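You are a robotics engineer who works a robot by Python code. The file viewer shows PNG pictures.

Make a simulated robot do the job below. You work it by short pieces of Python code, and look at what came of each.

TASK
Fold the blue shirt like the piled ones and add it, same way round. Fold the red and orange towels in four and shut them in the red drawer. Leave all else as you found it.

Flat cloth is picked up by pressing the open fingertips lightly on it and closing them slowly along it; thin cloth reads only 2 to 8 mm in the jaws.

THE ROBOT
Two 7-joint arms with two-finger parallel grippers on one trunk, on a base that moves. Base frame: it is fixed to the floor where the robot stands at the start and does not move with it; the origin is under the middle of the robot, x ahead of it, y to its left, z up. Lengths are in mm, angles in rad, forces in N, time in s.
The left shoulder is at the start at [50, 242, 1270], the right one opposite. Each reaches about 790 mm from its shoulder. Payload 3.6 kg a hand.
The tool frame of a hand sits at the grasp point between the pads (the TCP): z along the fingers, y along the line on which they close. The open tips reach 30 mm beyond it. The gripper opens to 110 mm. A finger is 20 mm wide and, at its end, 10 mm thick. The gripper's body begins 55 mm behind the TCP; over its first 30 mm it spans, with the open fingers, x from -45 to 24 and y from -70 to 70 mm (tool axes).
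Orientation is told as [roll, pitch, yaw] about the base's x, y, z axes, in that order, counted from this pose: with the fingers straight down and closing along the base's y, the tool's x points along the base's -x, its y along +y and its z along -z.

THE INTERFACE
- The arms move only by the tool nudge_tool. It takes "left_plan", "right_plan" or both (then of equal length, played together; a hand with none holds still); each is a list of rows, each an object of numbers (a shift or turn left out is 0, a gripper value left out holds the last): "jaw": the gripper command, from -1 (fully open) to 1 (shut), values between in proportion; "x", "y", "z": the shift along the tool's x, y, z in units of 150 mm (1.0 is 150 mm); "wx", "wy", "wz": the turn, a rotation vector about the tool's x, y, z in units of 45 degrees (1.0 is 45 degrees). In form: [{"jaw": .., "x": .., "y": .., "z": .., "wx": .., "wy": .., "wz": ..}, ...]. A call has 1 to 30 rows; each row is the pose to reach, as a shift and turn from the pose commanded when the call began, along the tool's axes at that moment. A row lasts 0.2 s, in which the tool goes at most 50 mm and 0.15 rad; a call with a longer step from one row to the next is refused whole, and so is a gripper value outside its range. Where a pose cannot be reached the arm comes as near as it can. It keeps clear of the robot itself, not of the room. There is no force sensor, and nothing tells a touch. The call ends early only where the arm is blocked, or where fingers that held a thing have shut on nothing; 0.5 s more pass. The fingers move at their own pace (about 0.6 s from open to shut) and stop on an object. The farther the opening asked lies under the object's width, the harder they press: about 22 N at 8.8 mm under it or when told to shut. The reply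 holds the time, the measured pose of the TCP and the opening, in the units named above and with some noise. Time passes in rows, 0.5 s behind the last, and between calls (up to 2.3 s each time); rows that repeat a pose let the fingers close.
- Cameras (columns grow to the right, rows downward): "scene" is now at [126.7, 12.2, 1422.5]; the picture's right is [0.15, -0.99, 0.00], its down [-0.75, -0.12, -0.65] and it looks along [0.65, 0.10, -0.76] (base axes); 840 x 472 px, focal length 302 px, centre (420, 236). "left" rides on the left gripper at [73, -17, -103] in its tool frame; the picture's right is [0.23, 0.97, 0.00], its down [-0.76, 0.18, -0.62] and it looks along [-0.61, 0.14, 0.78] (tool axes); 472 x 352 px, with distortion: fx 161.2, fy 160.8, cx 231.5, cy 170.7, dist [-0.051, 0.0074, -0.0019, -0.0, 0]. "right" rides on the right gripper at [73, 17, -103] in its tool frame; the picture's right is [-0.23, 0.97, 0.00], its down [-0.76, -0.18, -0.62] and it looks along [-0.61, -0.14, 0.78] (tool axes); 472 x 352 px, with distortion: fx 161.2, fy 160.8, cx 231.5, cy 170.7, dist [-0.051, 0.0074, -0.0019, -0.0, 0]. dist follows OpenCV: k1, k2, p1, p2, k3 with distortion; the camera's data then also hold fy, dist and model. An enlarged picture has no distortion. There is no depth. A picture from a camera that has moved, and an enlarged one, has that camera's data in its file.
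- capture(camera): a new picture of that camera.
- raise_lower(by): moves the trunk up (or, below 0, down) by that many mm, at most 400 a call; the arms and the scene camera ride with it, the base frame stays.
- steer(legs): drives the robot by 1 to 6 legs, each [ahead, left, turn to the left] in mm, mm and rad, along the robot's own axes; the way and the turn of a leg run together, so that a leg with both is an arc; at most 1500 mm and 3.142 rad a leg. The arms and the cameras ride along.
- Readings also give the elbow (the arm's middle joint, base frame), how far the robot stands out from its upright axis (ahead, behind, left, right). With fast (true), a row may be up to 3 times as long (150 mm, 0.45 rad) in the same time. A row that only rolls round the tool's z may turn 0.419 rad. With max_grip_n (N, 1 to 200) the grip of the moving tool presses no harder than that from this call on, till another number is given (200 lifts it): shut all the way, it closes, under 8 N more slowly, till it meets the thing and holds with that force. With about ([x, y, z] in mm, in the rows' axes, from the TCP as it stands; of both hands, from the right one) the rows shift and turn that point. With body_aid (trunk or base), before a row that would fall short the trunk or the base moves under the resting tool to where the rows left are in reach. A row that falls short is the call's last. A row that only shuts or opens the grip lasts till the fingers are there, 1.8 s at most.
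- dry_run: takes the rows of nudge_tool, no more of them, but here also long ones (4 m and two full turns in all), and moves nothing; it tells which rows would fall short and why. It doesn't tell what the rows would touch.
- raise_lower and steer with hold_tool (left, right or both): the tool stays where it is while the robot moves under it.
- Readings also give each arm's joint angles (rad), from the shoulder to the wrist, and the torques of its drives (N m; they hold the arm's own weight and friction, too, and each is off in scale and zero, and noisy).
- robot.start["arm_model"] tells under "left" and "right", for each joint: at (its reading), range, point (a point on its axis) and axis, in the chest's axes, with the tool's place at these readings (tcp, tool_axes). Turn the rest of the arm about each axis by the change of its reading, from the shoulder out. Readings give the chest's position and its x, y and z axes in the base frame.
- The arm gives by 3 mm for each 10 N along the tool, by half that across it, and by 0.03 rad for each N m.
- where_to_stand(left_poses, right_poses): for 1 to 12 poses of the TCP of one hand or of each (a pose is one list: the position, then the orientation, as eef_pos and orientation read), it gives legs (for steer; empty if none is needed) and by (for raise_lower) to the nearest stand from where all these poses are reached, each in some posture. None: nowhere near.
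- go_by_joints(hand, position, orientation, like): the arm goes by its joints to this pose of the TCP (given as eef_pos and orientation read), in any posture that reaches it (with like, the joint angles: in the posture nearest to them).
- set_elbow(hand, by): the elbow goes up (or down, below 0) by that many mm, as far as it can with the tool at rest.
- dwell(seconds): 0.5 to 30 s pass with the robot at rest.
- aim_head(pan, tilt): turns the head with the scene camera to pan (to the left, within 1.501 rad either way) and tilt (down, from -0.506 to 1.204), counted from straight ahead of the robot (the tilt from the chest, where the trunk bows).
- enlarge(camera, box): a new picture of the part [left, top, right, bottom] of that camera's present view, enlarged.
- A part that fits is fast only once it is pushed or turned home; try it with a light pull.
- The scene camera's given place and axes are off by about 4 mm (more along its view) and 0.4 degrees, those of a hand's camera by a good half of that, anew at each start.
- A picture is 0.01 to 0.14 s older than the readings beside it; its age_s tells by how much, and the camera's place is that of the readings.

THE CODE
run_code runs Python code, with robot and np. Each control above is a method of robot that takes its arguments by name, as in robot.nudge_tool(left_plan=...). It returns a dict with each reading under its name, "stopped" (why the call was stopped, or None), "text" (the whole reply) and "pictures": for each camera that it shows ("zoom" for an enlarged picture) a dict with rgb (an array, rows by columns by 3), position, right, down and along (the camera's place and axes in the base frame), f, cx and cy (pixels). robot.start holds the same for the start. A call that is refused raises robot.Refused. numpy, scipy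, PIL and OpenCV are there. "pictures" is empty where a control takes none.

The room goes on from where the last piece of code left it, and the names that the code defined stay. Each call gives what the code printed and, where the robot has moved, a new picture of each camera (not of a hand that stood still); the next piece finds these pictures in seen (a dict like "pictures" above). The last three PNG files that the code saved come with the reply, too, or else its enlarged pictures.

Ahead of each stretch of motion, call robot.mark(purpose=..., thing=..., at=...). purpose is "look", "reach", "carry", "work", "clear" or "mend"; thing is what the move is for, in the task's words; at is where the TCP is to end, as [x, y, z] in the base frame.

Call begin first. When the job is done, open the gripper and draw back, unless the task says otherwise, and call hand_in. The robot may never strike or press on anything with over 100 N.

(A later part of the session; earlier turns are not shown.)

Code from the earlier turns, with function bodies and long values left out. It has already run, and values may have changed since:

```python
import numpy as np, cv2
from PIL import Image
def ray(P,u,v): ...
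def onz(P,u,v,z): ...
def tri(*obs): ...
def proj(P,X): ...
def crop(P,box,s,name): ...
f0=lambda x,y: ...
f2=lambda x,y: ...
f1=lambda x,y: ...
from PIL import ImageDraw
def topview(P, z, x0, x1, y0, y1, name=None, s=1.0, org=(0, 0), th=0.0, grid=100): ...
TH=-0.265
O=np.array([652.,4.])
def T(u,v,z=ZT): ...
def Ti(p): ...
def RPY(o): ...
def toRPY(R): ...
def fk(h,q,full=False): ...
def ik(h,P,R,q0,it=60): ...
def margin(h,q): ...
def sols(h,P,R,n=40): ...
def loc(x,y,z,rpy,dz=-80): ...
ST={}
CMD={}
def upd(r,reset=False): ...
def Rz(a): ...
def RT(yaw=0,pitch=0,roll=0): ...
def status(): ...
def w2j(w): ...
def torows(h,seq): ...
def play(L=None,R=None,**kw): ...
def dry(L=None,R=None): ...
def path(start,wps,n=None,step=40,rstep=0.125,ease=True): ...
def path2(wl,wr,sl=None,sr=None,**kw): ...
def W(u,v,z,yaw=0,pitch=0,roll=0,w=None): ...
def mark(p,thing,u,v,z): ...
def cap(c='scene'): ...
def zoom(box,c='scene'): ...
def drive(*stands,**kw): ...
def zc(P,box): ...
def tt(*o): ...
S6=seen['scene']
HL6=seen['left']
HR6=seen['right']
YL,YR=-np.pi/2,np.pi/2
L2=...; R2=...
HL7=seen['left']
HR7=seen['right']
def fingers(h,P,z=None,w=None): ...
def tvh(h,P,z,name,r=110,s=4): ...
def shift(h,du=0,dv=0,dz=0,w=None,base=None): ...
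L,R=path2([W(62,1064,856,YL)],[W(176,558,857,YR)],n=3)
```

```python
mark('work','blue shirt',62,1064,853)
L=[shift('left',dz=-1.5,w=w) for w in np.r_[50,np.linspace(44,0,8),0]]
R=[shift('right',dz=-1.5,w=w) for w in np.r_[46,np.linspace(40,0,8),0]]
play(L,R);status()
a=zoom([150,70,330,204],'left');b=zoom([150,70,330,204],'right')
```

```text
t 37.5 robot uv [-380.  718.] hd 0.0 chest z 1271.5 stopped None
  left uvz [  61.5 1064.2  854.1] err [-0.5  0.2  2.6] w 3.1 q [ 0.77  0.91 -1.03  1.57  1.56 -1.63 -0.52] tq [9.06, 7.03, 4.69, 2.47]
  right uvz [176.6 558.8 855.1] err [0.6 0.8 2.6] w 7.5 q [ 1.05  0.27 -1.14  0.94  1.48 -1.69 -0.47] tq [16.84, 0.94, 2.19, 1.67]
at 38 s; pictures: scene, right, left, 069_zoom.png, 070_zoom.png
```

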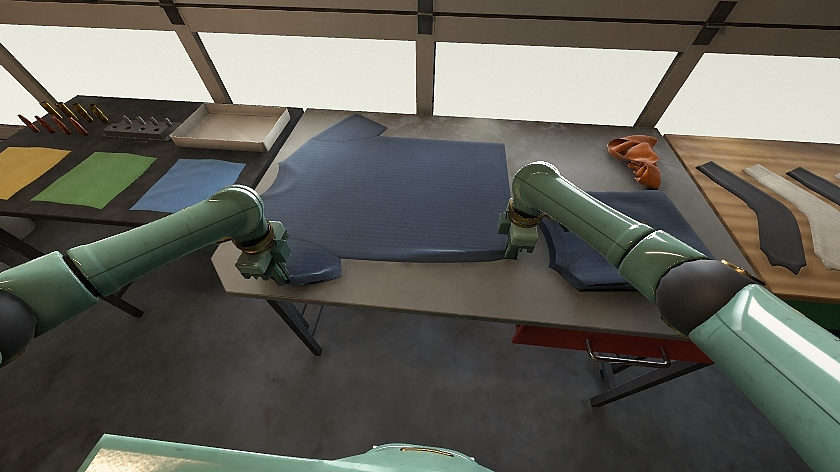

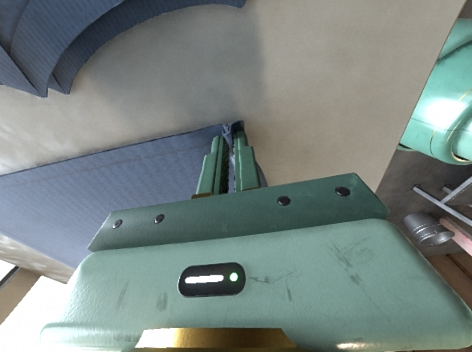

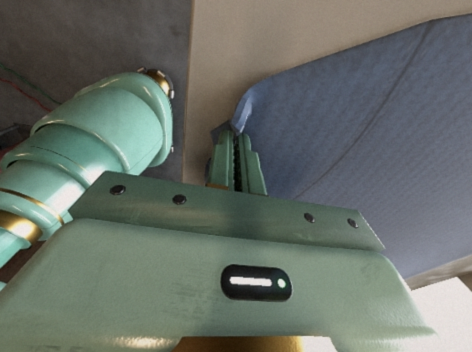

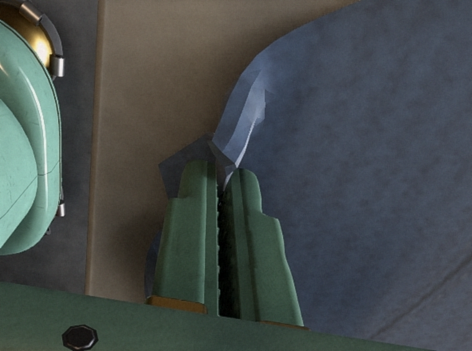

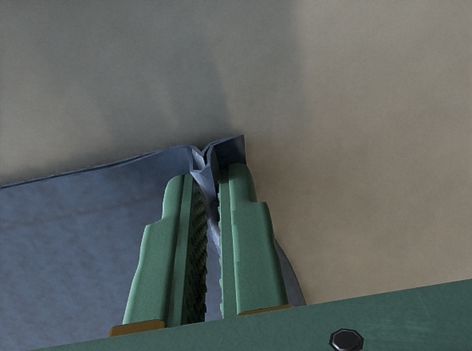

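```python
mark('work','blue shirt',-125,1064,880)
L,R=path2([W(40,1064,872,YL),W(-122,1064,880,YL)],[W(154,558,872,YR),W(-12,558,880,YR)],step=28)
play(L,R);status()
S=cap();topview(S,828,-150,700,450,1300,'t0.png',s=1.1,org=O,th=TH,grid=50)
```

```text
t 39.9 robot uv [-380.  718.] hd 0.0 chest z 1271.5 stopped None
  left uvz [-122.8 1063.8  881.2] err [-0.8 -0.2  1.2] w 3.1 q [ 0.46  1.39 -1.09  2.27  1.33 -1.38 -0.22] tq [4.81, 9.92, 3.96, 3.16]
  right uvz [-12.3 557.8 879.8] err [-0.3 -0.2 -0.2] w 4.2 q [ 0.85  0.69 -1.26  1.95  1.54 -1.9   0.21] tq [13.67, 1.81, 3.75, 2.7]
at 41 s; pictures: scene, right, left, t0.png
```

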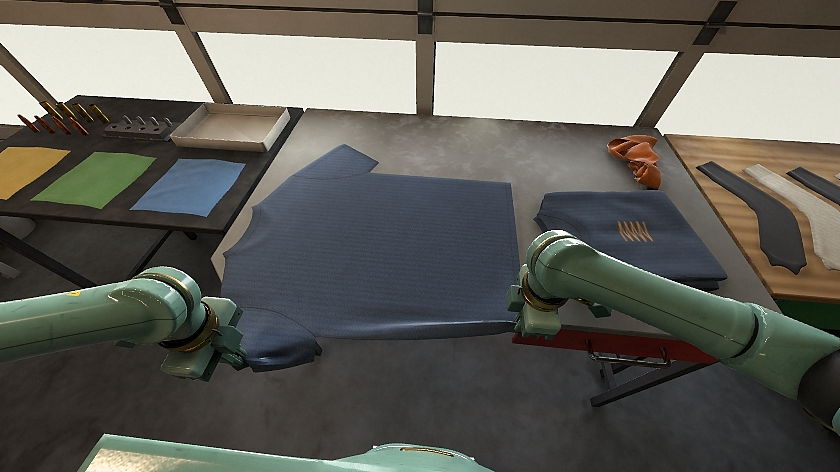

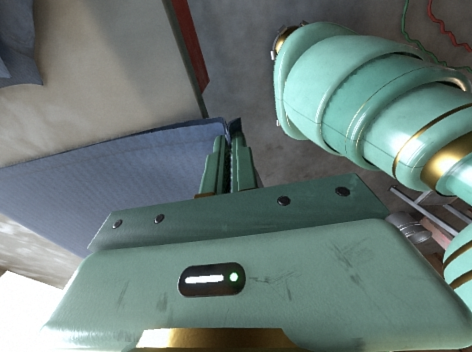

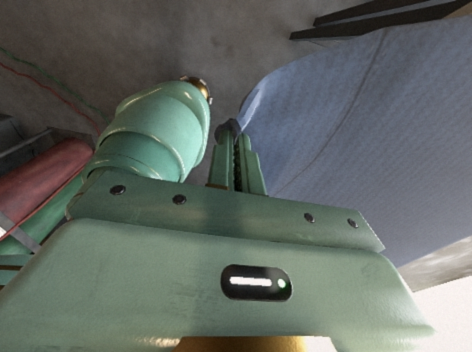

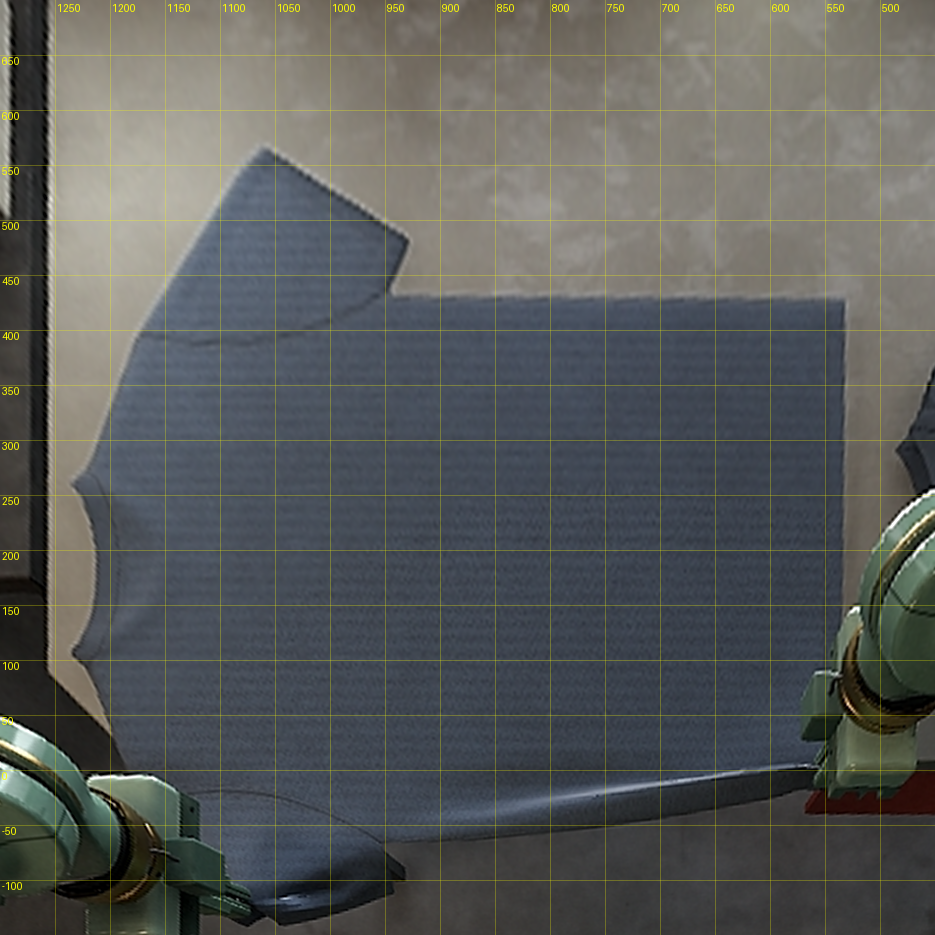

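```python
def WT(u,v,z,yaw=0,pitch=0,roll=0,w=None):
    R=RT(yaw,pitch,roll);return (T(u,v,z)-30*R[:,2],R,w)
def tip(h):
    return Ti(np.array(ST[h+'_eef_pos'])+30*RPY(ST[h+'_orientation'])[:,2])
L,R=path2([WT(-85,1064,915,YL),WT(-20,1064,965,YL),WT(55,1064,978,YL),WT(120,1064,955,YL),WT(160,1064,925,YL)],
          [WT(2,558,864,YR,.1),WT(22,558,876,YR,.2),WT(46,558,880,YR,.3),WT(66,558,876,YR,.4),WT(80,558,868,YR,.45)],step=32)
dry(L,R)
mark('work','blue shirt',204,1064,860)
play(L,R);status()
```

```text
dry: every row is in reach
t 43.6 robot uv [-380.  718.] hd 0.0 chest z 1271.5 stopped None
  left uvz [ 159.6 1063.5  956.3] err [-0.4 -0.5  1.3] w 3.1 q [ 1.06  0.72 -0.93  1.26  1.75 -2.   -0.52] tq [14.29, 5.37, 5.85, 3.5]
  right uvz [ 92.9 557.8 895.5] err [-0.2 -0.2  0.5] w 4.0 q [ 1.13  0.32 -1.27  1.02  2.14 -2.2  -0.13] tq [20.05, 1.25, 3.27, 2.29]
at 44 s; pictures: scene, right, left
```

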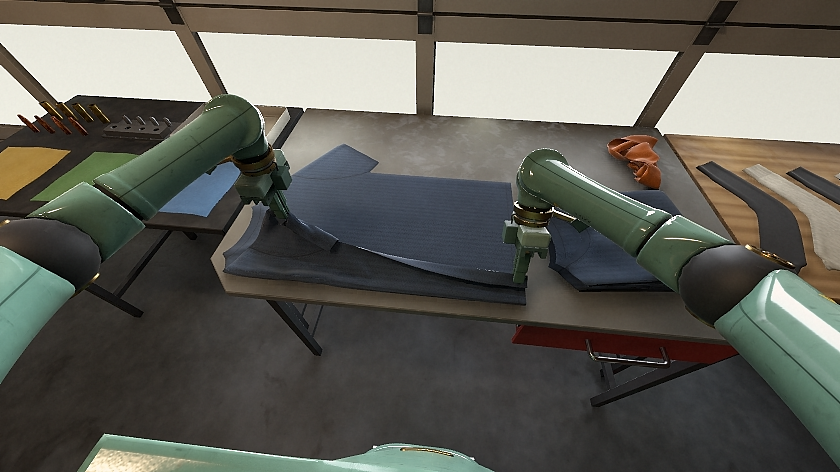

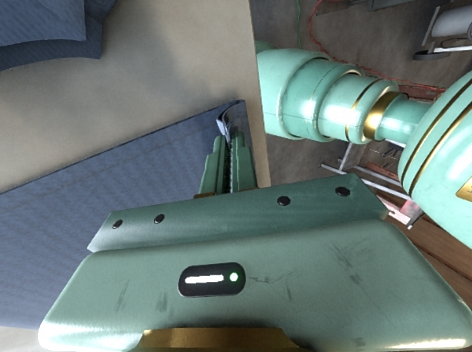

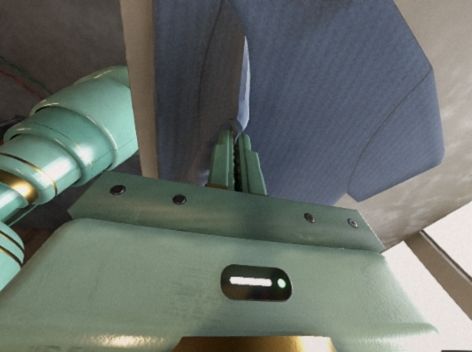

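```python
r=drive((-120,760,0),hold_tool='both')
r=robot.aim_head(pan=0.0,tilt=1.1);upd(r)
S=cap();topview(S,830,-50,700,450,1300,'t0.png',s=1.1,org=O,th=TH,grid=50)
```

```text
legs [[260.24, 42.34, 0.0]]
t 50.1 robot uv [-120.  762.] hd 0.004 chest z 1272.4 stopped None
  left uvz [ 161.4 1065.6  956.3] err [0. 0. 0.] w 3.1 q [ 0.66  1.31 -1.02  2.41  1.65 -1.76  0.02] tq [5.74, 8.06, 4.65, 2.47]
  right uvz [ 95.7 559.8 895.6] err [0. 0. 0.] w 4.0 q [ 0.78  0.91 -1.36  2.2   1.95 -1.98  0.34] tq [10.07, 4.48, 3.12, 3.71]
at 52 s; pictures: scene, right, t0.png
```

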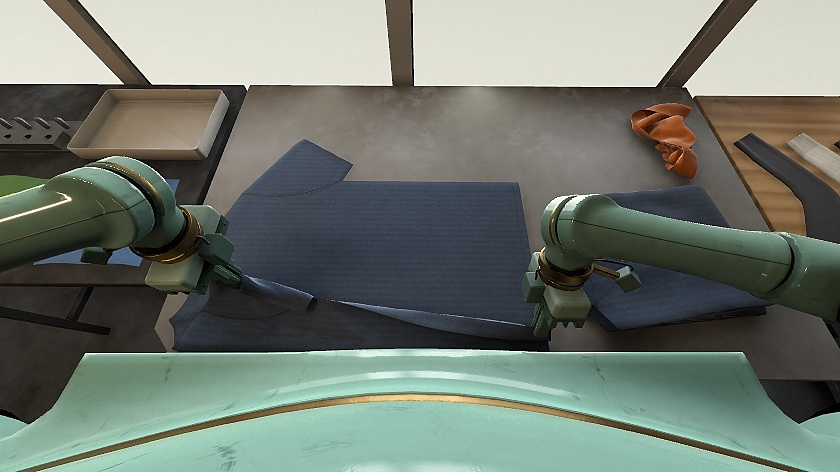

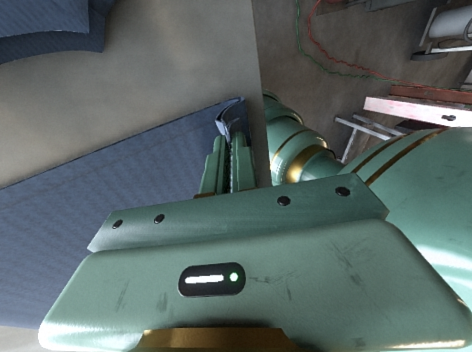

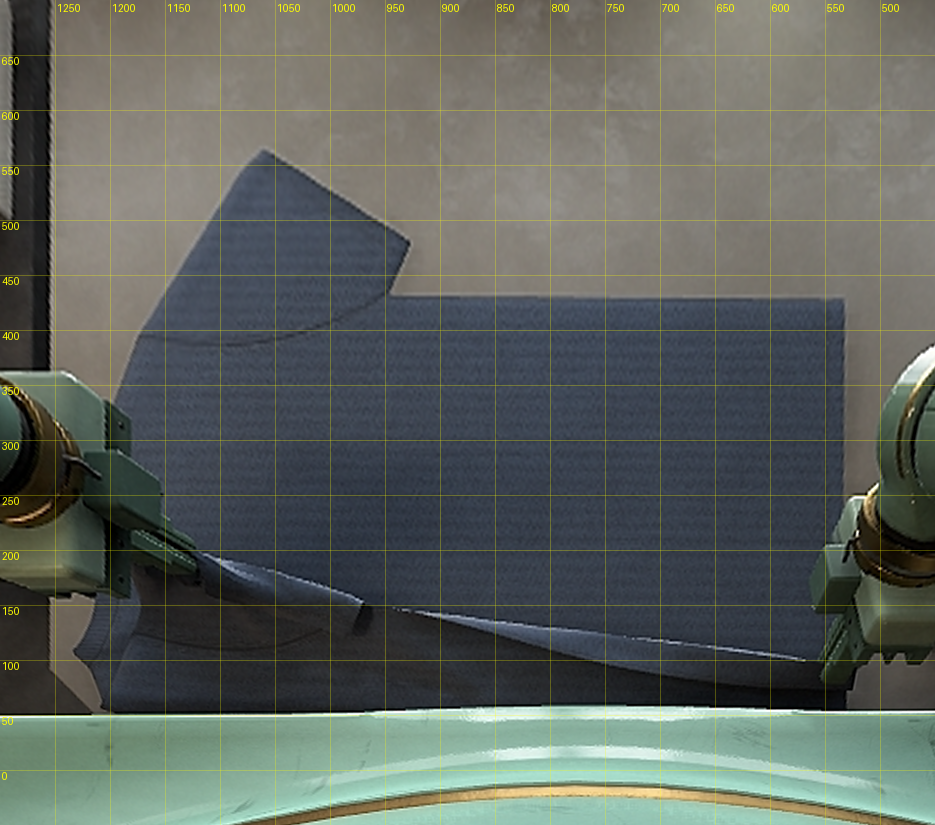

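```python
print([Ti(onz(S6,*p,830)).round() for p in[(526,304),(400,290),(300,279),(225,272)]])
L,R=path2([WT(190,1064,885,YL,.35),WT(206,1064,842,YL,.65)],[WT(88,558,856,YR,.58),WT(92,558,842,YR,.68)],step=30)
dry(L,R)
play(L,R);status()
HL=cap('left');HR=cap('right')
topview(HL,832,0,300,950,1280,'t0.png',s=2,org=O,th=TH,grid=50)
topview(HR,832,0,300,480,780,'t1.png',s=2,org=O,th=TH,grid=50)
```

```text
[array([ 46., 533., 830.]), array([ 52., 802., 830.]), array([  57., 1028.,  830.]), array([  57., 1203.,  830.])]
dry: every row is in reach
t 53.4 robot uv [-121.  762.] hd 0.004 chest z 1272.4 stopped None
  left uvz [ 224.6 1063.6  866.3] err [ 0.4 -0.4  0.4] w 3.1 q [ 0.9   0.79 -1.25  1.46  2.28 -2.26 -0.11] tq [11.15, 5.9, 5.08, 3.09]
  right uvz [110.8 558.  865.2] err [-0.   0.  -0.1] w 4.0 q [ 0.8   0.8  -1.39  1.9   2.15 -2.04  0.2 ] tq [10.28, 4.24, 3.37, 3.39]
at 54 s; pictures: scene, right, left, t0.png, t1.png
```

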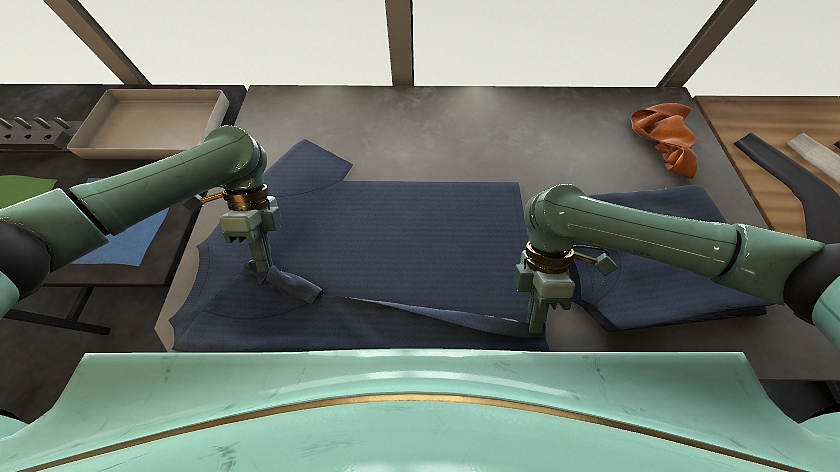

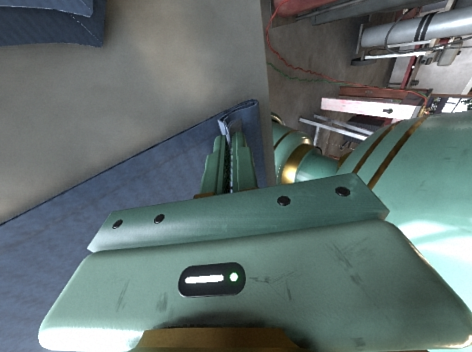

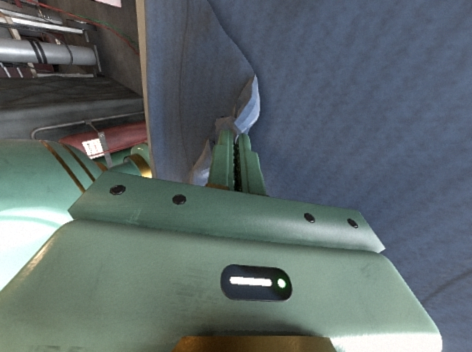

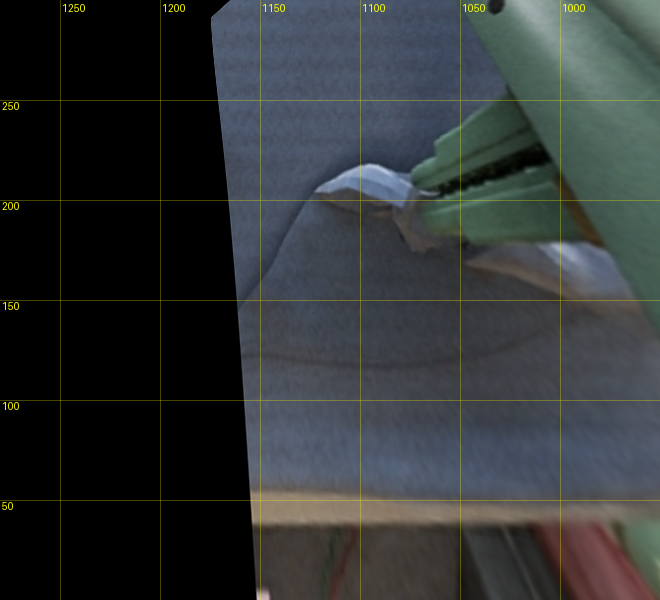

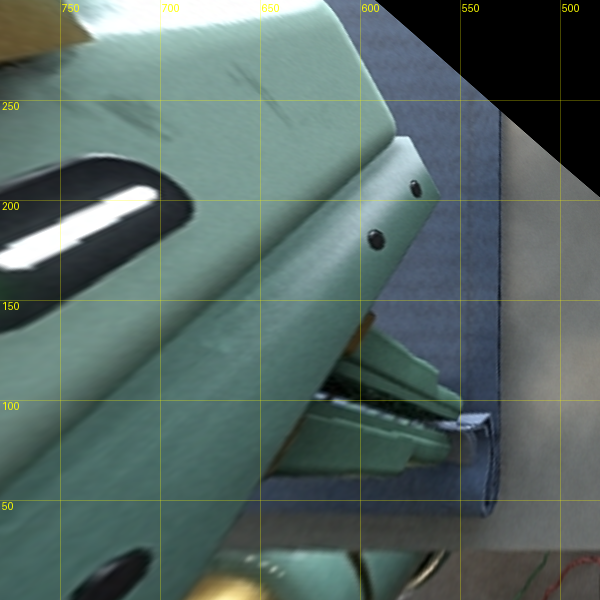

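```python
mark('clear','blue shirt',300,1064,930)
L=[WT(206,1064,847,YL,.65,w=24),WT(212,1064,852,YL,.65,w=40),WT(230,1064,856,YL,.62,w=44),WT(255,1064,866,YL,.55),WT(285,1064,885,YL,.42),WT(315,1064,900,YL,.29)]
R=[WT(92,558,847,YR,.68,w=24),WT(98,558,852,YR,.68,w=40),WT(116,558,856,YR,.65,w=44),WT(141,558,866,YR,.56),WT(171,558,885,YR,.43),WT(205,558,900,YR,.3)]
play(L,R);status()
```

```text
t 55.9 robot uv [-120.  762.] hd 0.004 chest z 1272.3 stopped None
  left uvz [ 323.8 1064.4  929.4] err [0.3 0.4 0.7] w 44.0 q [ 1.01  0.78 -1.09  1.49  2.08 -2.2  -0.17] tq [13.2, 4.24, 5.63, 2.26]
  right uvz [213.8 558.6 928.4] err [-0.1  0.6 -0.3] w 44.4 q [ 0.98  0.82 -1.28  1.98  2.05 -2.07  0.24] tq [12.9, 3.82, 4.03, 2.55]
at 56 s; pictures: scene, right, left
```

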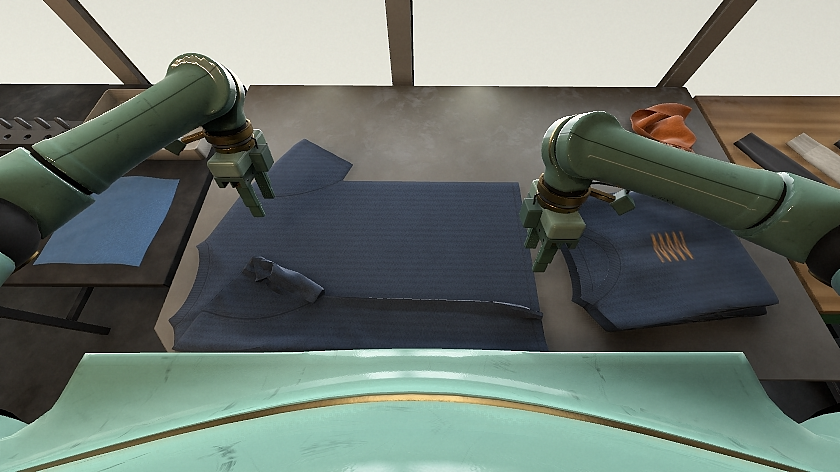

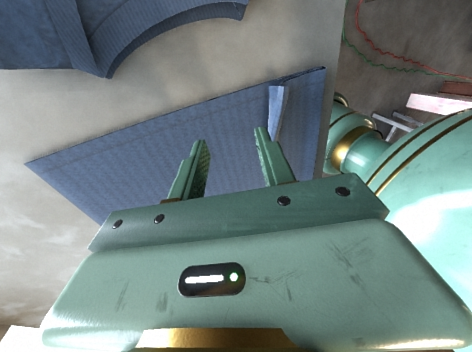

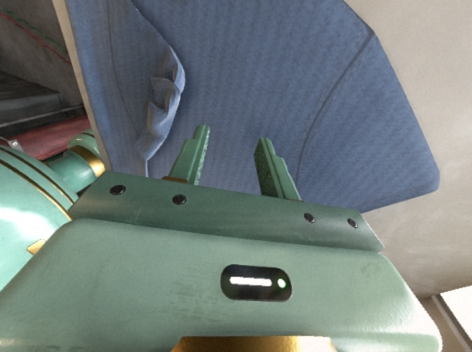

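```python
a=zoom([200,230,380,331]);b=zoom([420,260,580,350]);c=zoom([60,20,260,170],'left')
```

```text
at 56 s; pictures: 089_zoom.png, 090_zoom.png, 091_zoom.png
```

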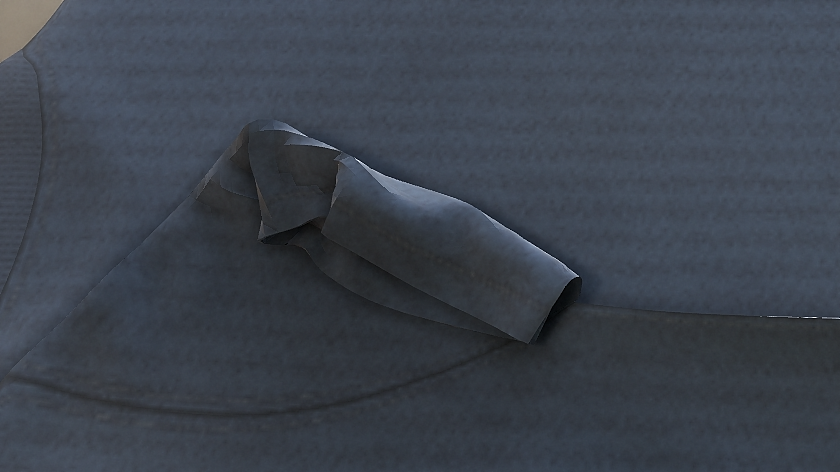

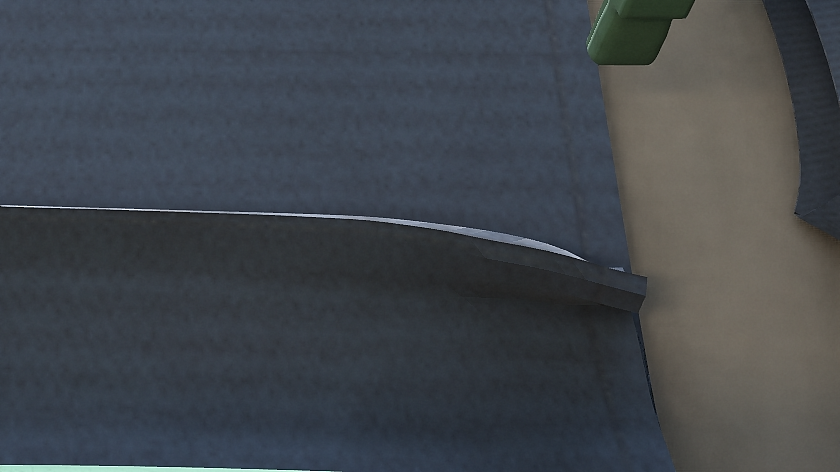

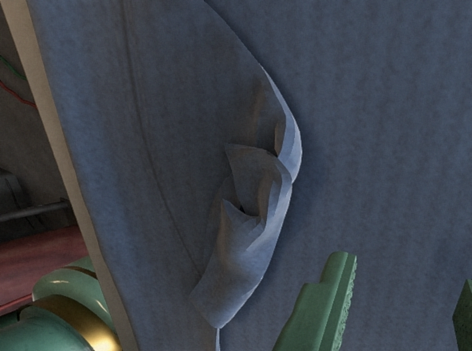

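```python
A=a;B=b;C=c
print(tt((A,260,240),(C,225,143)),tt((A,530,343),(C,188,297)),tt((A,323,230),(C,222,202)),tt((A,580,278),(C,218,327)))
print('flat',tt((A,10,379),(C,125,0)))
D=zoom([230,50,350,140],'right')
topview(A,835,50,280,900,1200,'t0.png',s=3,org=O,th=TH,grid=20)
Image.fromarray(D['rgb']).save('t1.png')
print(Ti(onz(B,645,278,845)),Ti(onz(B,640,312,835)))
```

```text
(array([ 181. , 1084. ,  839.5]), [0.6, 0.6]) (array([137.5, 964.1, 840.4]), [0.2, 0.2]) (array([ 182.7, 1053.6,  848.5]), [1.0, 1.0]) (array([164.1, 947.1, 842.4]), [0.2, 0.2])
flat (array([ 125.6, 1145.8,  849.1]), [15.8, 15.8])
[119.86158552 536.86643892 845.        ] [110.15773813 536.77982103 835.        ]
at 56 s; pictures: t0.png, t1.png
```

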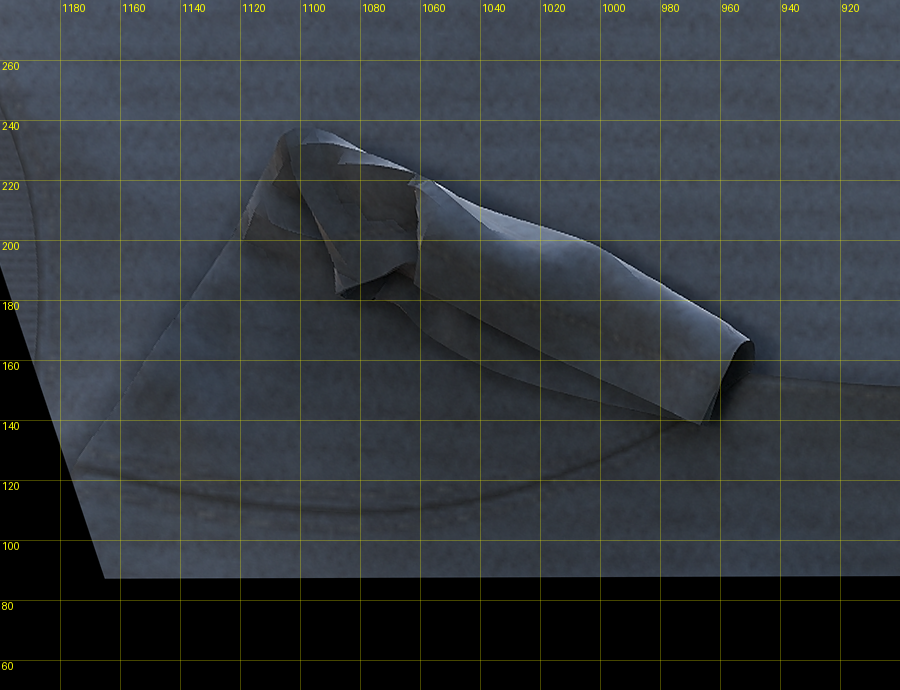

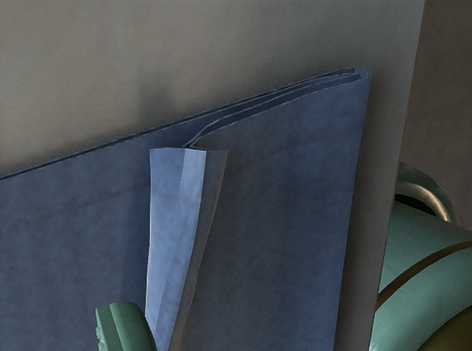

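```python
mark('work','blue shirt',300,1010,880)
L,R=path2([WT(170,1066,885,YL,.05),WT(128,1070,860,YL,0),WT(124,1070,836,YL,0)],[WT(105,560,885,YR,.1),WT(64,560,862,YR,.05),WT(62,560,835,YR,.05)],step=42)
L2,R2=path2([WT(200,1048,835,YL),WT(280,1022,835,YL),WT(320,1020,870,YL)],[WT(130,560,834,YR),WT(195,560,834,YR),WT(240,560,870,YR)],sl=L[-1][:2],sr=R[-1][:2],step=24)
dry(L+L2,R+R2)
play(L+L2,R+R2);status()
a=zoom([200,200,560,402])
```

```text
dry: right hand would fall short: row 5 (row 5: joint 4 at its end (1 is at the shoulder); short by 5.0 mm and 0.0 rad; another posture of the arm reaches the last pose; with body_aid the robot looks for a place from which the rows are in reach)
STOP None
t: 58.0
left_eef_pos: [1067.5, 999.2, 902.1]
left_orientation: [-0.017, 0.002, -1.836]
left_gripper_width: 44.0
left_joint angles: [0.494, 1.288, -1.054, 2.347, 1.431, -1.616, -0.044]
left_joint torques: [4.59, 9.15, 4.21, 3.07, -0.22, -0.14, -0.16]
left_elbow: [977.1, 1260.0, 1174.1]
right_eef_pos: [868.2, 525.8, 898.0]
right_orientation: [0.066, 0.002, 1.306]
right_gripper_width: 44.4
right_joint angles: [0.642, 0.993, -1.417, 2.51, 1.379, -1.932, 0.529]
right_joint torques: [6.76, 5.01, 2.34, 3.82, 0.37, 0.19, -0.06]
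right_elbow: [760.0, 260.0, 1107.9]
right hand out of reach, approached as far as the arm can: row 5 (row 5: joint 4 at its end (1 is at the shoulder); short by 5.0 mm and 0.0 rad)
left joints allow a turn about the tool's z of: [2.967, -2.967]
right joints allow a turn about the tool's z of: [2.443, -3.491]
trunk travel left (down, up): [-386.0, 377.0]
robot x, y, heading: [735.1, 770.5, -0.261]
stands out: [320.0, 310.0, 600.0, 550.0]
chest position: [764.1, 763.9, 1272.3]
chest axes: [[0.9627, -0.258, -0.082], [0.2589, 0.9659, 0.0], [0.0792, -0.0212, 0.9966]]
head pan, tilt: [0.0, 1.098]
t 58.0 robot uv [-121.  762.] hd 0.004 chest z 1272.3 stopped None
  left uvz [ 140.3 1069.3  902.1] err [-179.7   49.3    2.1] w 44.0 q [ 0.49  1.29 -1.05  2.35  1.43 -1.62 -0.04] tq [4.59, 9.15, 4.21, 3.07]
  right uvz [ 72.  560.2 898. ] err [-168.     0.2   -2. ] w 44.4 q [ 0.64  0.99 -1.42  2.51  1.38 -1.93  0.53] tq [6.76, 5.01, 2.34, 3.82]
Traceback (most recent call last):
  File "code31", line 6, in <module>
    play(L+L2,R+R2);status()
    ~~~~^^^^^^^^^^^
  File "code13", line 40, in play
    print('STOP',r['stopped']);print(r['text']);status();upd(r,True);raise RuntimeError('stopped')
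                                                                     ^^^^^^^^^^^^^^^^^^^^^^^^^^^^^
RuntimeError: stopped
at 58 s; pictures: scene, right, left
```

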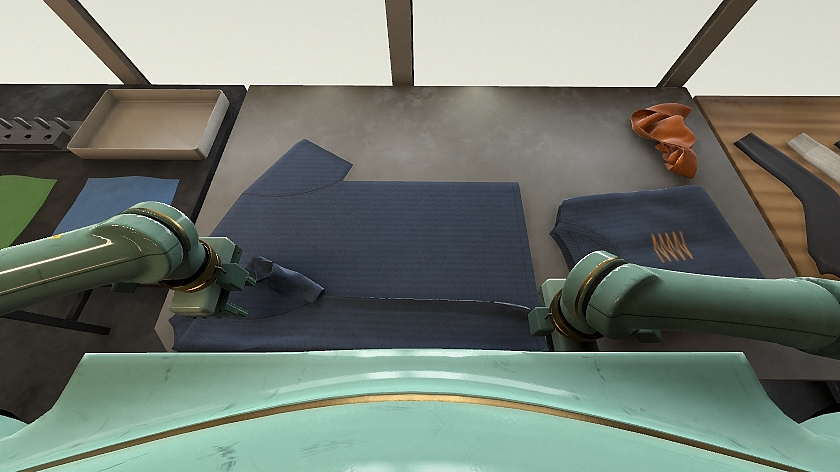

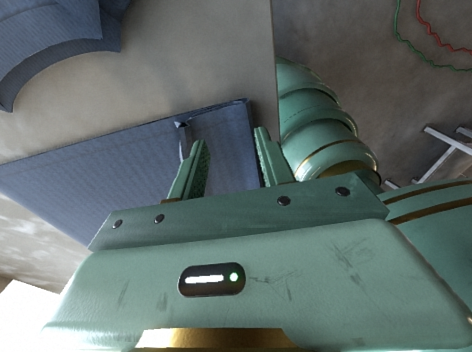

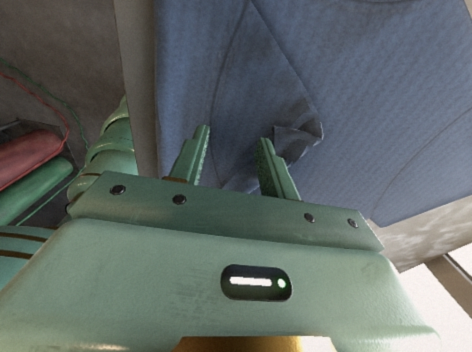

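```python
def go(L=None,R=None,**kw):
    seqs={h:list(s) for h,s in(('left',L),('right',R)) if s}
    n=max(len(s) for s in seqs.values())
    for s in seqs.values(): s+= [s[-1]]*(n-len(s))
    idx=np.unique(np.linspace(0,n-1,min(n,30)).round().astype(int))
    r=robot.dry_run(**{h+'_plan':torows(h,[s[i] for i in idx]) for h,s in seqs.items()})
    if 'every row is in reach' not in r['text']:
        print('DRY:',r['text']);raise RuntimeError('not in reach; nothing moved')
    play(L,R,**kw);status()
L,R=path2([WT(124,1070,837,YL,0)],[WT(66,560,838,YR,.14)],n=3)
go(L,R)
print(tip('left'),tip('right'))
```

```text
t 59.1 robot uv [-120.  762.] hd 0.004 chest z 1272.1 stopped None
  left uvz [ 123.7 1069.5  867.4] err [-0.3 -0.5  0.4] w 44.0 q [ 0.39  1.27 -1.09  2.31  1.25 -1.49 -0.08] tq [4.26, 9.81, 3.85, 4.05]
  right uvz [ 70.4 560.6 867.3] err [ 0.2  0.6 -0.4] w 44.4 q [ 0.61  0.97 -1.42  2.39  1.37 -1.84  0.42] tq [7.37, 4.86, 2.18, 3.95]
[ 123.69752504 1069.32223673  837.400735  ] [ 66.27148877 560.67402644 837.5894081 ]
at 59 s; pictures: scene, right, left
```

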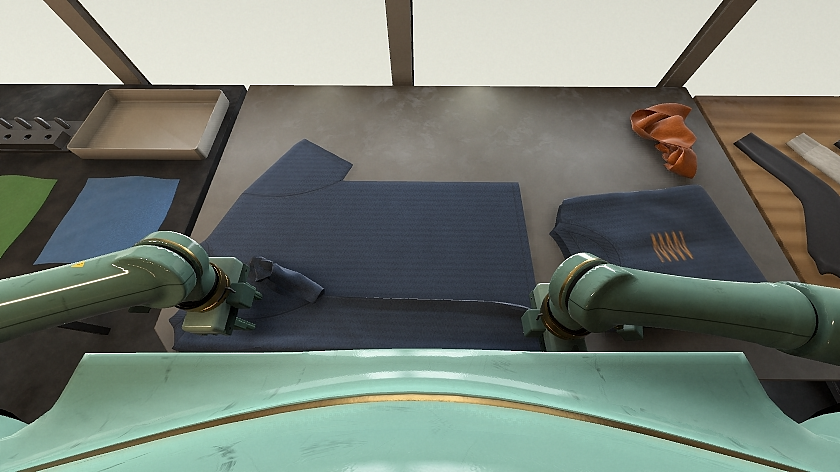

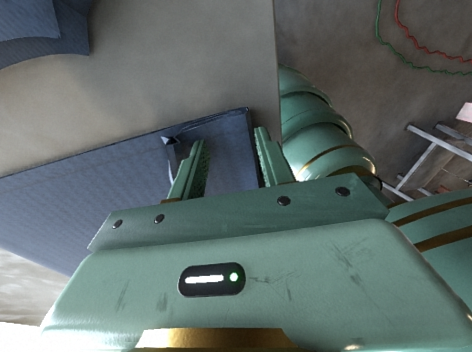

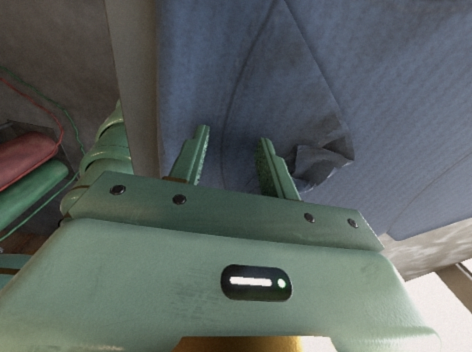

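```python
L2,R2=path2([WT(200,1056,834,YL),WT(285,1036,834,YL),WT(335,1040,870,YL)],[WT(125,560,834,YR),WT(195,560,834,YR),WT(245,560,870,YR)],step=24)
go(L2,R2)
a=zoom([200,200,560,402])
```

```text
t 61.7 robot uv [-121.  762.] hd 0.004 chest z 1272.4 stopped None
  left uvz [ 335.8 1039.9  899.6] err [ 0.8 -0.1 -0.4] w 44.0 q [ 0.86  0.8  -1.04  1.66  1.64 -1.86 -0.26] tq [11.47, 5.25, 6.2, 3.5]
  right uvz [245.5 560.9 900.4] err [0.5 0.9 0.4] w 44.4 q [ 0.87  0.83 -1.25  2.03  1.59 -1.88  0.16] tq [12.28, 3.19, 3.71, 3.08]
at 62 s; pictures: scene, right, left, 101_zoom.png
```

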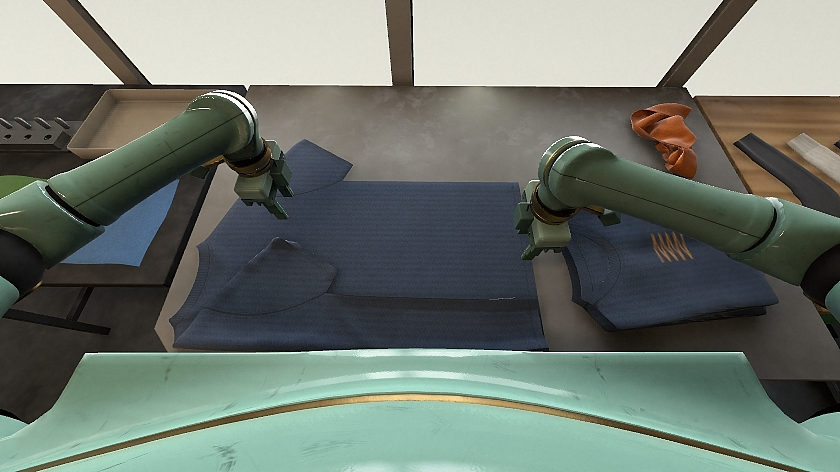

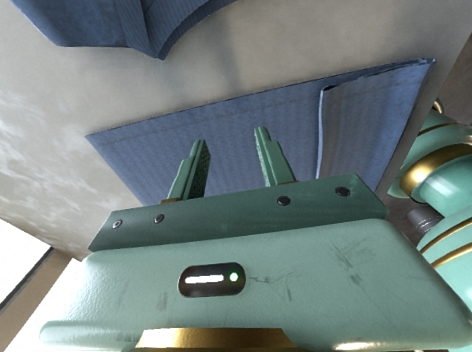

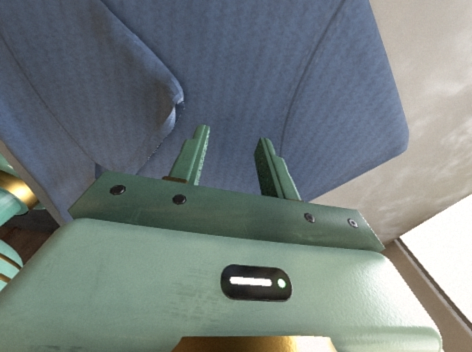

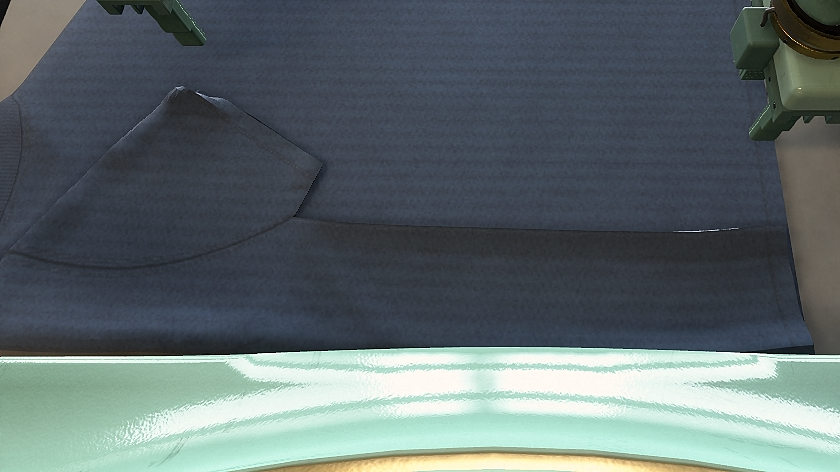

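```python
S=seen['scene'];HR=seen['right'];HL=seen['left']
topview(S,830,0,600,480,1280,'t0.png',s=1.2,org=O,th=TH,grid=50)
print('hem fold corner',Ti(onz(HR,435,62,830)).round(),'far hem corner',Ti(onz(HR,85,135,827)).round(),'tip',Ti(onz(HL,409,140,827)).round())
for u in (500,515,527):
    print(u);dry([W(u,1068,854,YL)],[W(398,556,855,YR)])
```

```text
hem fold corner [ 43. 539. 830.] far hem corner [424. 530. 827.] tip [ 558. 1075.  827.]
500
dry: left hand would fall short: row 1 (row 1: the arm is stretched; short by 16.0 mm and 0.0 rad; the last pose is in reach with the trunk moved by -150.0 mm; with body_aid the robot looks for a place from which the rows are in reach)
515
dry: left hand would fall short: row 1 (row 1: the arm is stretched; short by 30.0 mm and 0.0 rad; the last pose is in reach with the trunk moved by -150.0 mm; with body_aid the robot looks for a place from which the rows are in reach)
527
dry: left hand would fall short: row 1 (row 1: the arm is stretched; short by 42.0 mm and 0.0 rad; the last pose is in reach with the trunk moved by -200.0 mm; with body_aid the robot looks for a place from which the rows are in reach)
at 62 s; pictures: scene, t0.png
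```

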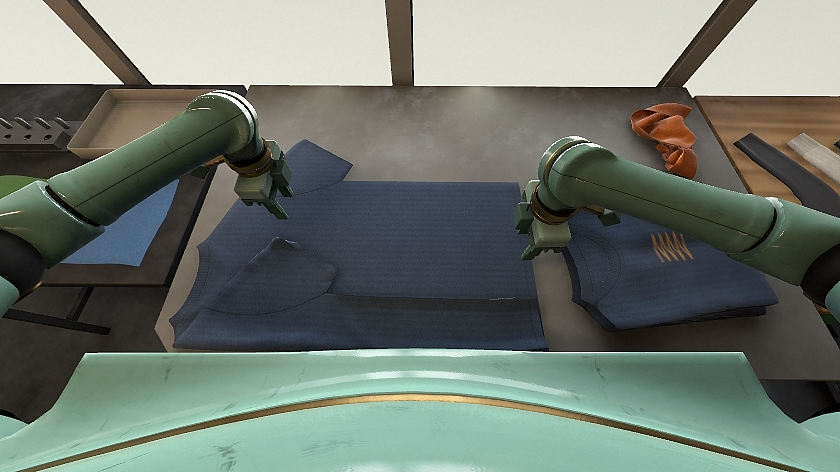

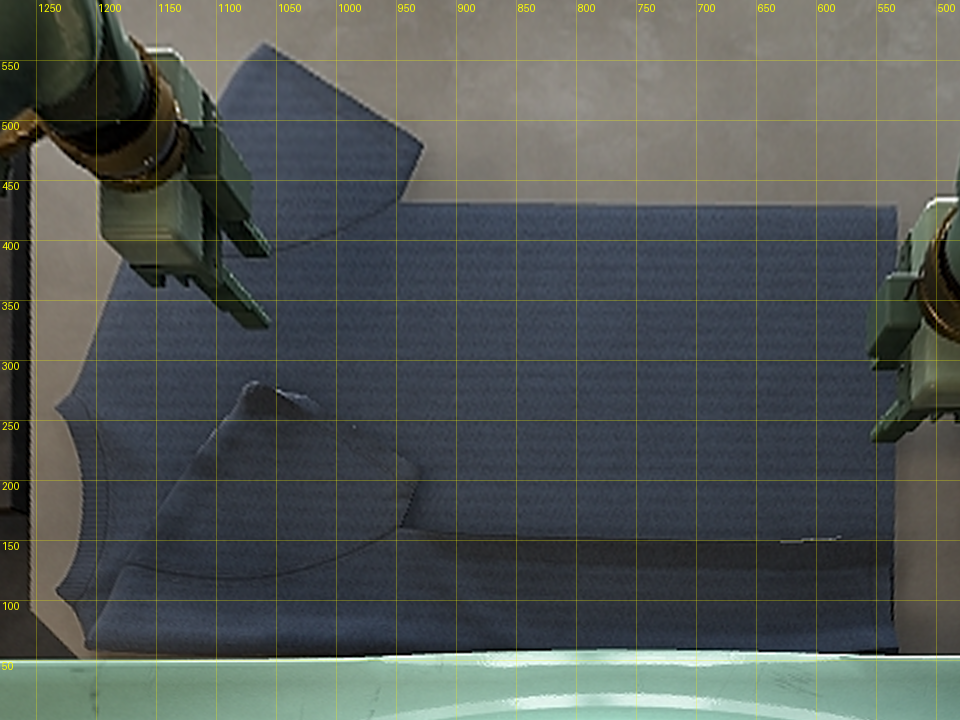

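```python
mark('reach','blue shirt',514,1068,854)
r=drive((-80,790,0))
L,R=path2([W(480,1069,888,YL,-.06,w=40),W(514,1069,868,YL,-.04,w=40)],[W(365,560,890,YR,w=36),W(399,554,869,YR,w=36)])
dry(L+[W(514,1069,851,YL,-.02)],R)
go(L,R)
tvh('left',cap('left'),826,'t0.png',s=3);tvh('right',cap('right'),826,'t1.png',s=3)
```

```text
legs [[40.61, 28.41, -0.0]]
t 63.2 robot uv [-81. 789.] hd 0.005 chest z 1272.5 stopped None
  left uvz [ 376.6 1066.6  900. ] err [0. 0. 0.] w 44.0 q [ 0.86  0.8  -1.04  1.67  1.64 -1.86 -0.26] tq [11.86, 4.8, 5.59, 3.11]
  right uvz [286.  587.6 900.2] err [0. 0. 0.] w 44.4 q [ 0.87  0.83 -1.25  2.03  1.59 -1.88  0.16] tq [12.88, 3.87, 3.8, 3.05]
dry: every row is in reach
t 64.9 robot uv [-81. 789.] hd 0.005 chest z 1272.5 stopped None
  left uvz [ 514.2 1068.9  868.1] err [ 0.2 -0.1  0.1] w 40.0 q [ 1.08  0.37 -0.99  0.76  1.45 -1.64 -0.8 ] tq [16.74, 2.54, 3.37, 3.66]
  right uvz [399.  554.5 868.8] err [ 0.   0.5 -0.2] w 35.4 q [ 0.93  0.66 -1.16  1.5   1.57 -1.76 -0.27] tq [15.78, 3.43, 3.94, 2.52]
at 65 s; pictures: scene, right, left, t0.png, t1.png
```

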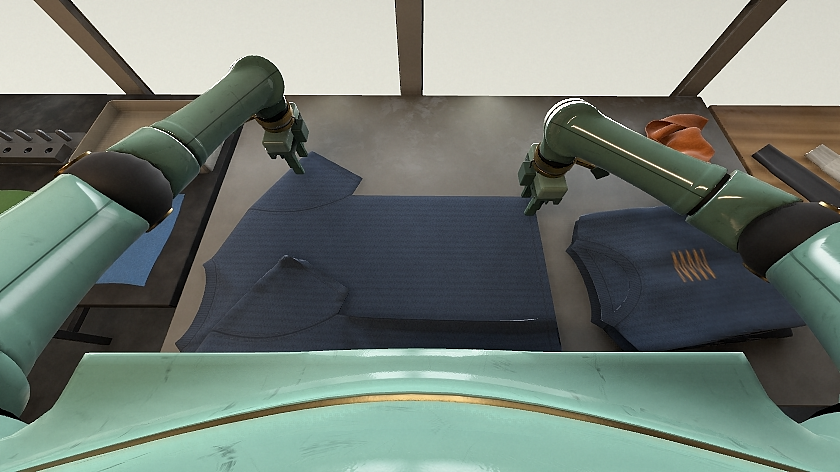

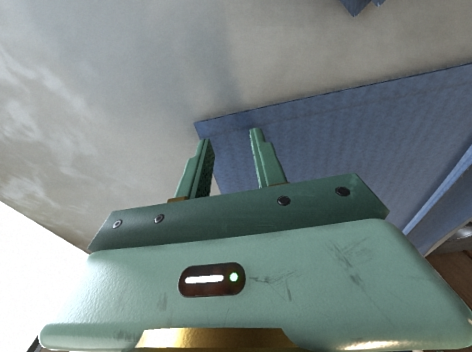

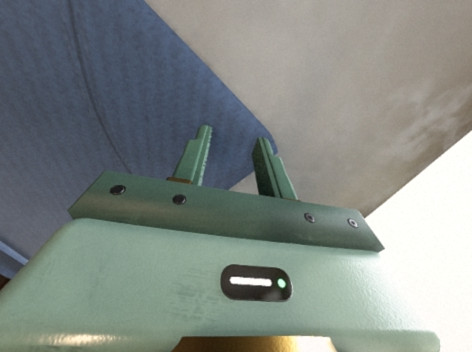

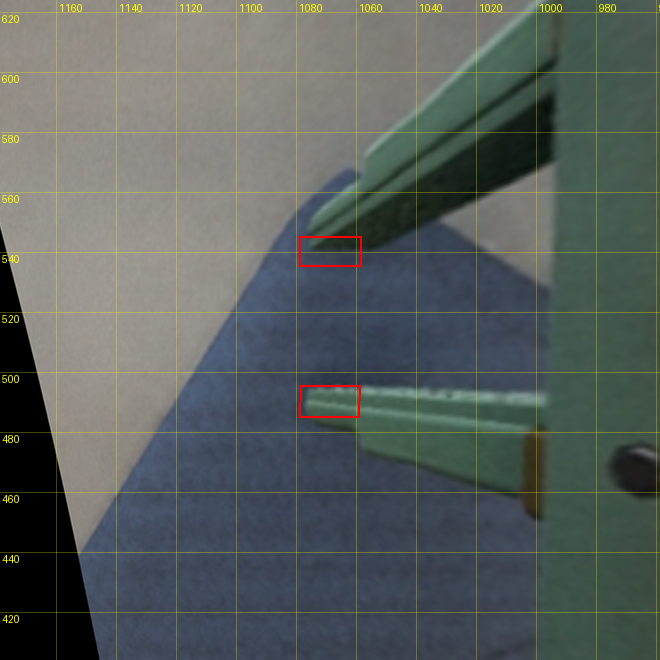

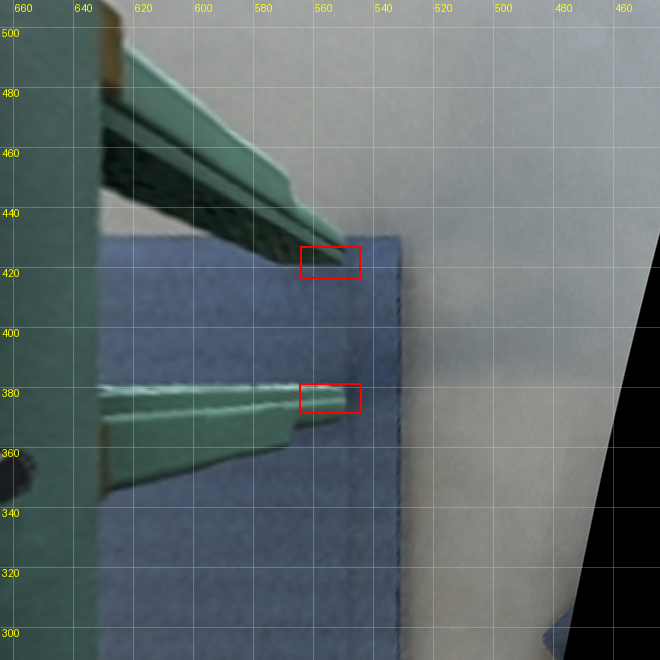

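```python
L,R=path2([W(521,1067,853,YL,-.01)],[W(402,552,853.5,YR)],n=4)
go(L,R)
```

```text
t 66.0 robot uv [-81. 789.] hd 0.005 chest z 1272.7 stopped None
  left uvz [ 520.6 1066.8  854.2] err [-0.4 -0.2  1.2] w 40.3 q [ 1.13  0.26 -0.99  0.51  1.42 -1.56 -0.94] tq [16.45, 1.54, 1.86, 3.39]
  right uvz [401.5 551.9 854.6] err [-0.5 -0.1  1.1] w 35.4 q [ 0.91  0.65 -1.16  1.45  1.54 -1.72 -0.32] tq [15.13, 3.65, 3.73, 1.96]
at 66 s; pictures: scene, right, left
```

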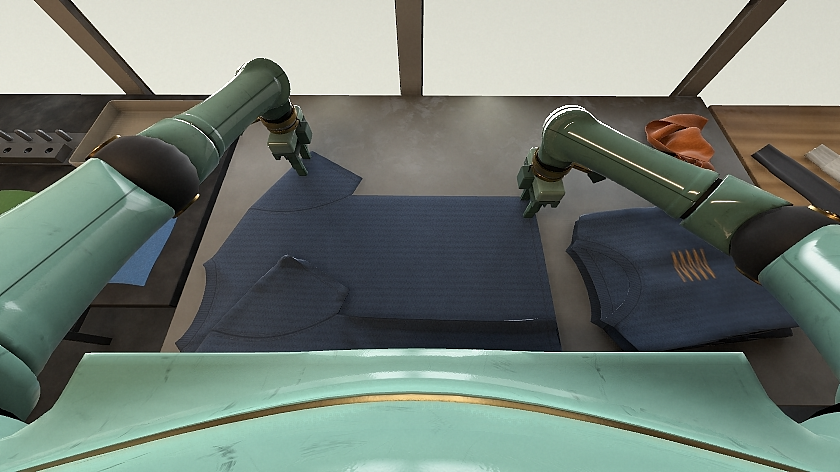

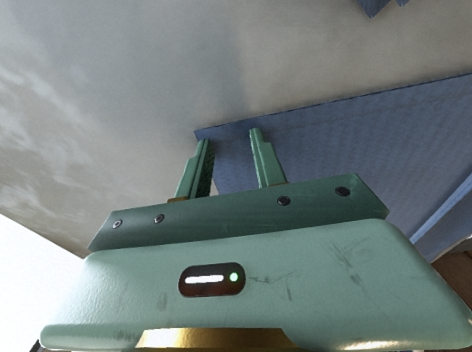

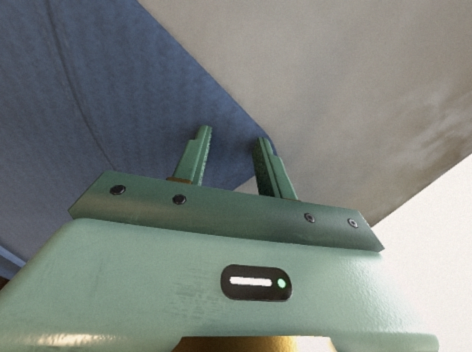

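```python
def pinch(h,w0,d=(0,0),dz=-1.5,n=7):
    # d: direction in which the TCP drifts while closing (unit: the finger on that side stays still)
    ws=list(np.linspace(w0,13,n)[1:])+[0,0]
    return [shift(h,dz=dz,w=w0)]+[shift(h,du=d[0]*(w0-max(w,5))/2,dv=d[1]*(w0-max(w,5))/2,dz=dz,w=w) for w in ws]
mark('work','blue shirt',503,1067,853)
play(pinch('left',40,(-1,0)),pinch('right',36,(-1,0)));status()
a=zoom([150,70,330,204],'left');b=zoom([150,70,330,204],'right')
```

```text
t 68.8 robot uv [-81. 789.] hd 0.005 chest z 1272.6 stopped None
  left uvz [ 504.  1066.6  854.2] err [ 0.5 -0.4  2.7] w 5.3 q [ 1.05  0.37 -0.99  0.76  1.44 -1.63 -0.8 ] tq [13.13, 3.08, 2.69, 2.85]
  right uvz [387.  552.1 854.3] err [0.5 0.1 2.3] w 5.5 q [ 0.89  0.68 -1.16  1.53  1.52 -1.71 -0.28] tq [12.46, 3.93, 3.01, 1.52]
at 69 s; pictures: scene, right, left, 118_zoom.png, 119_zoom.png
```

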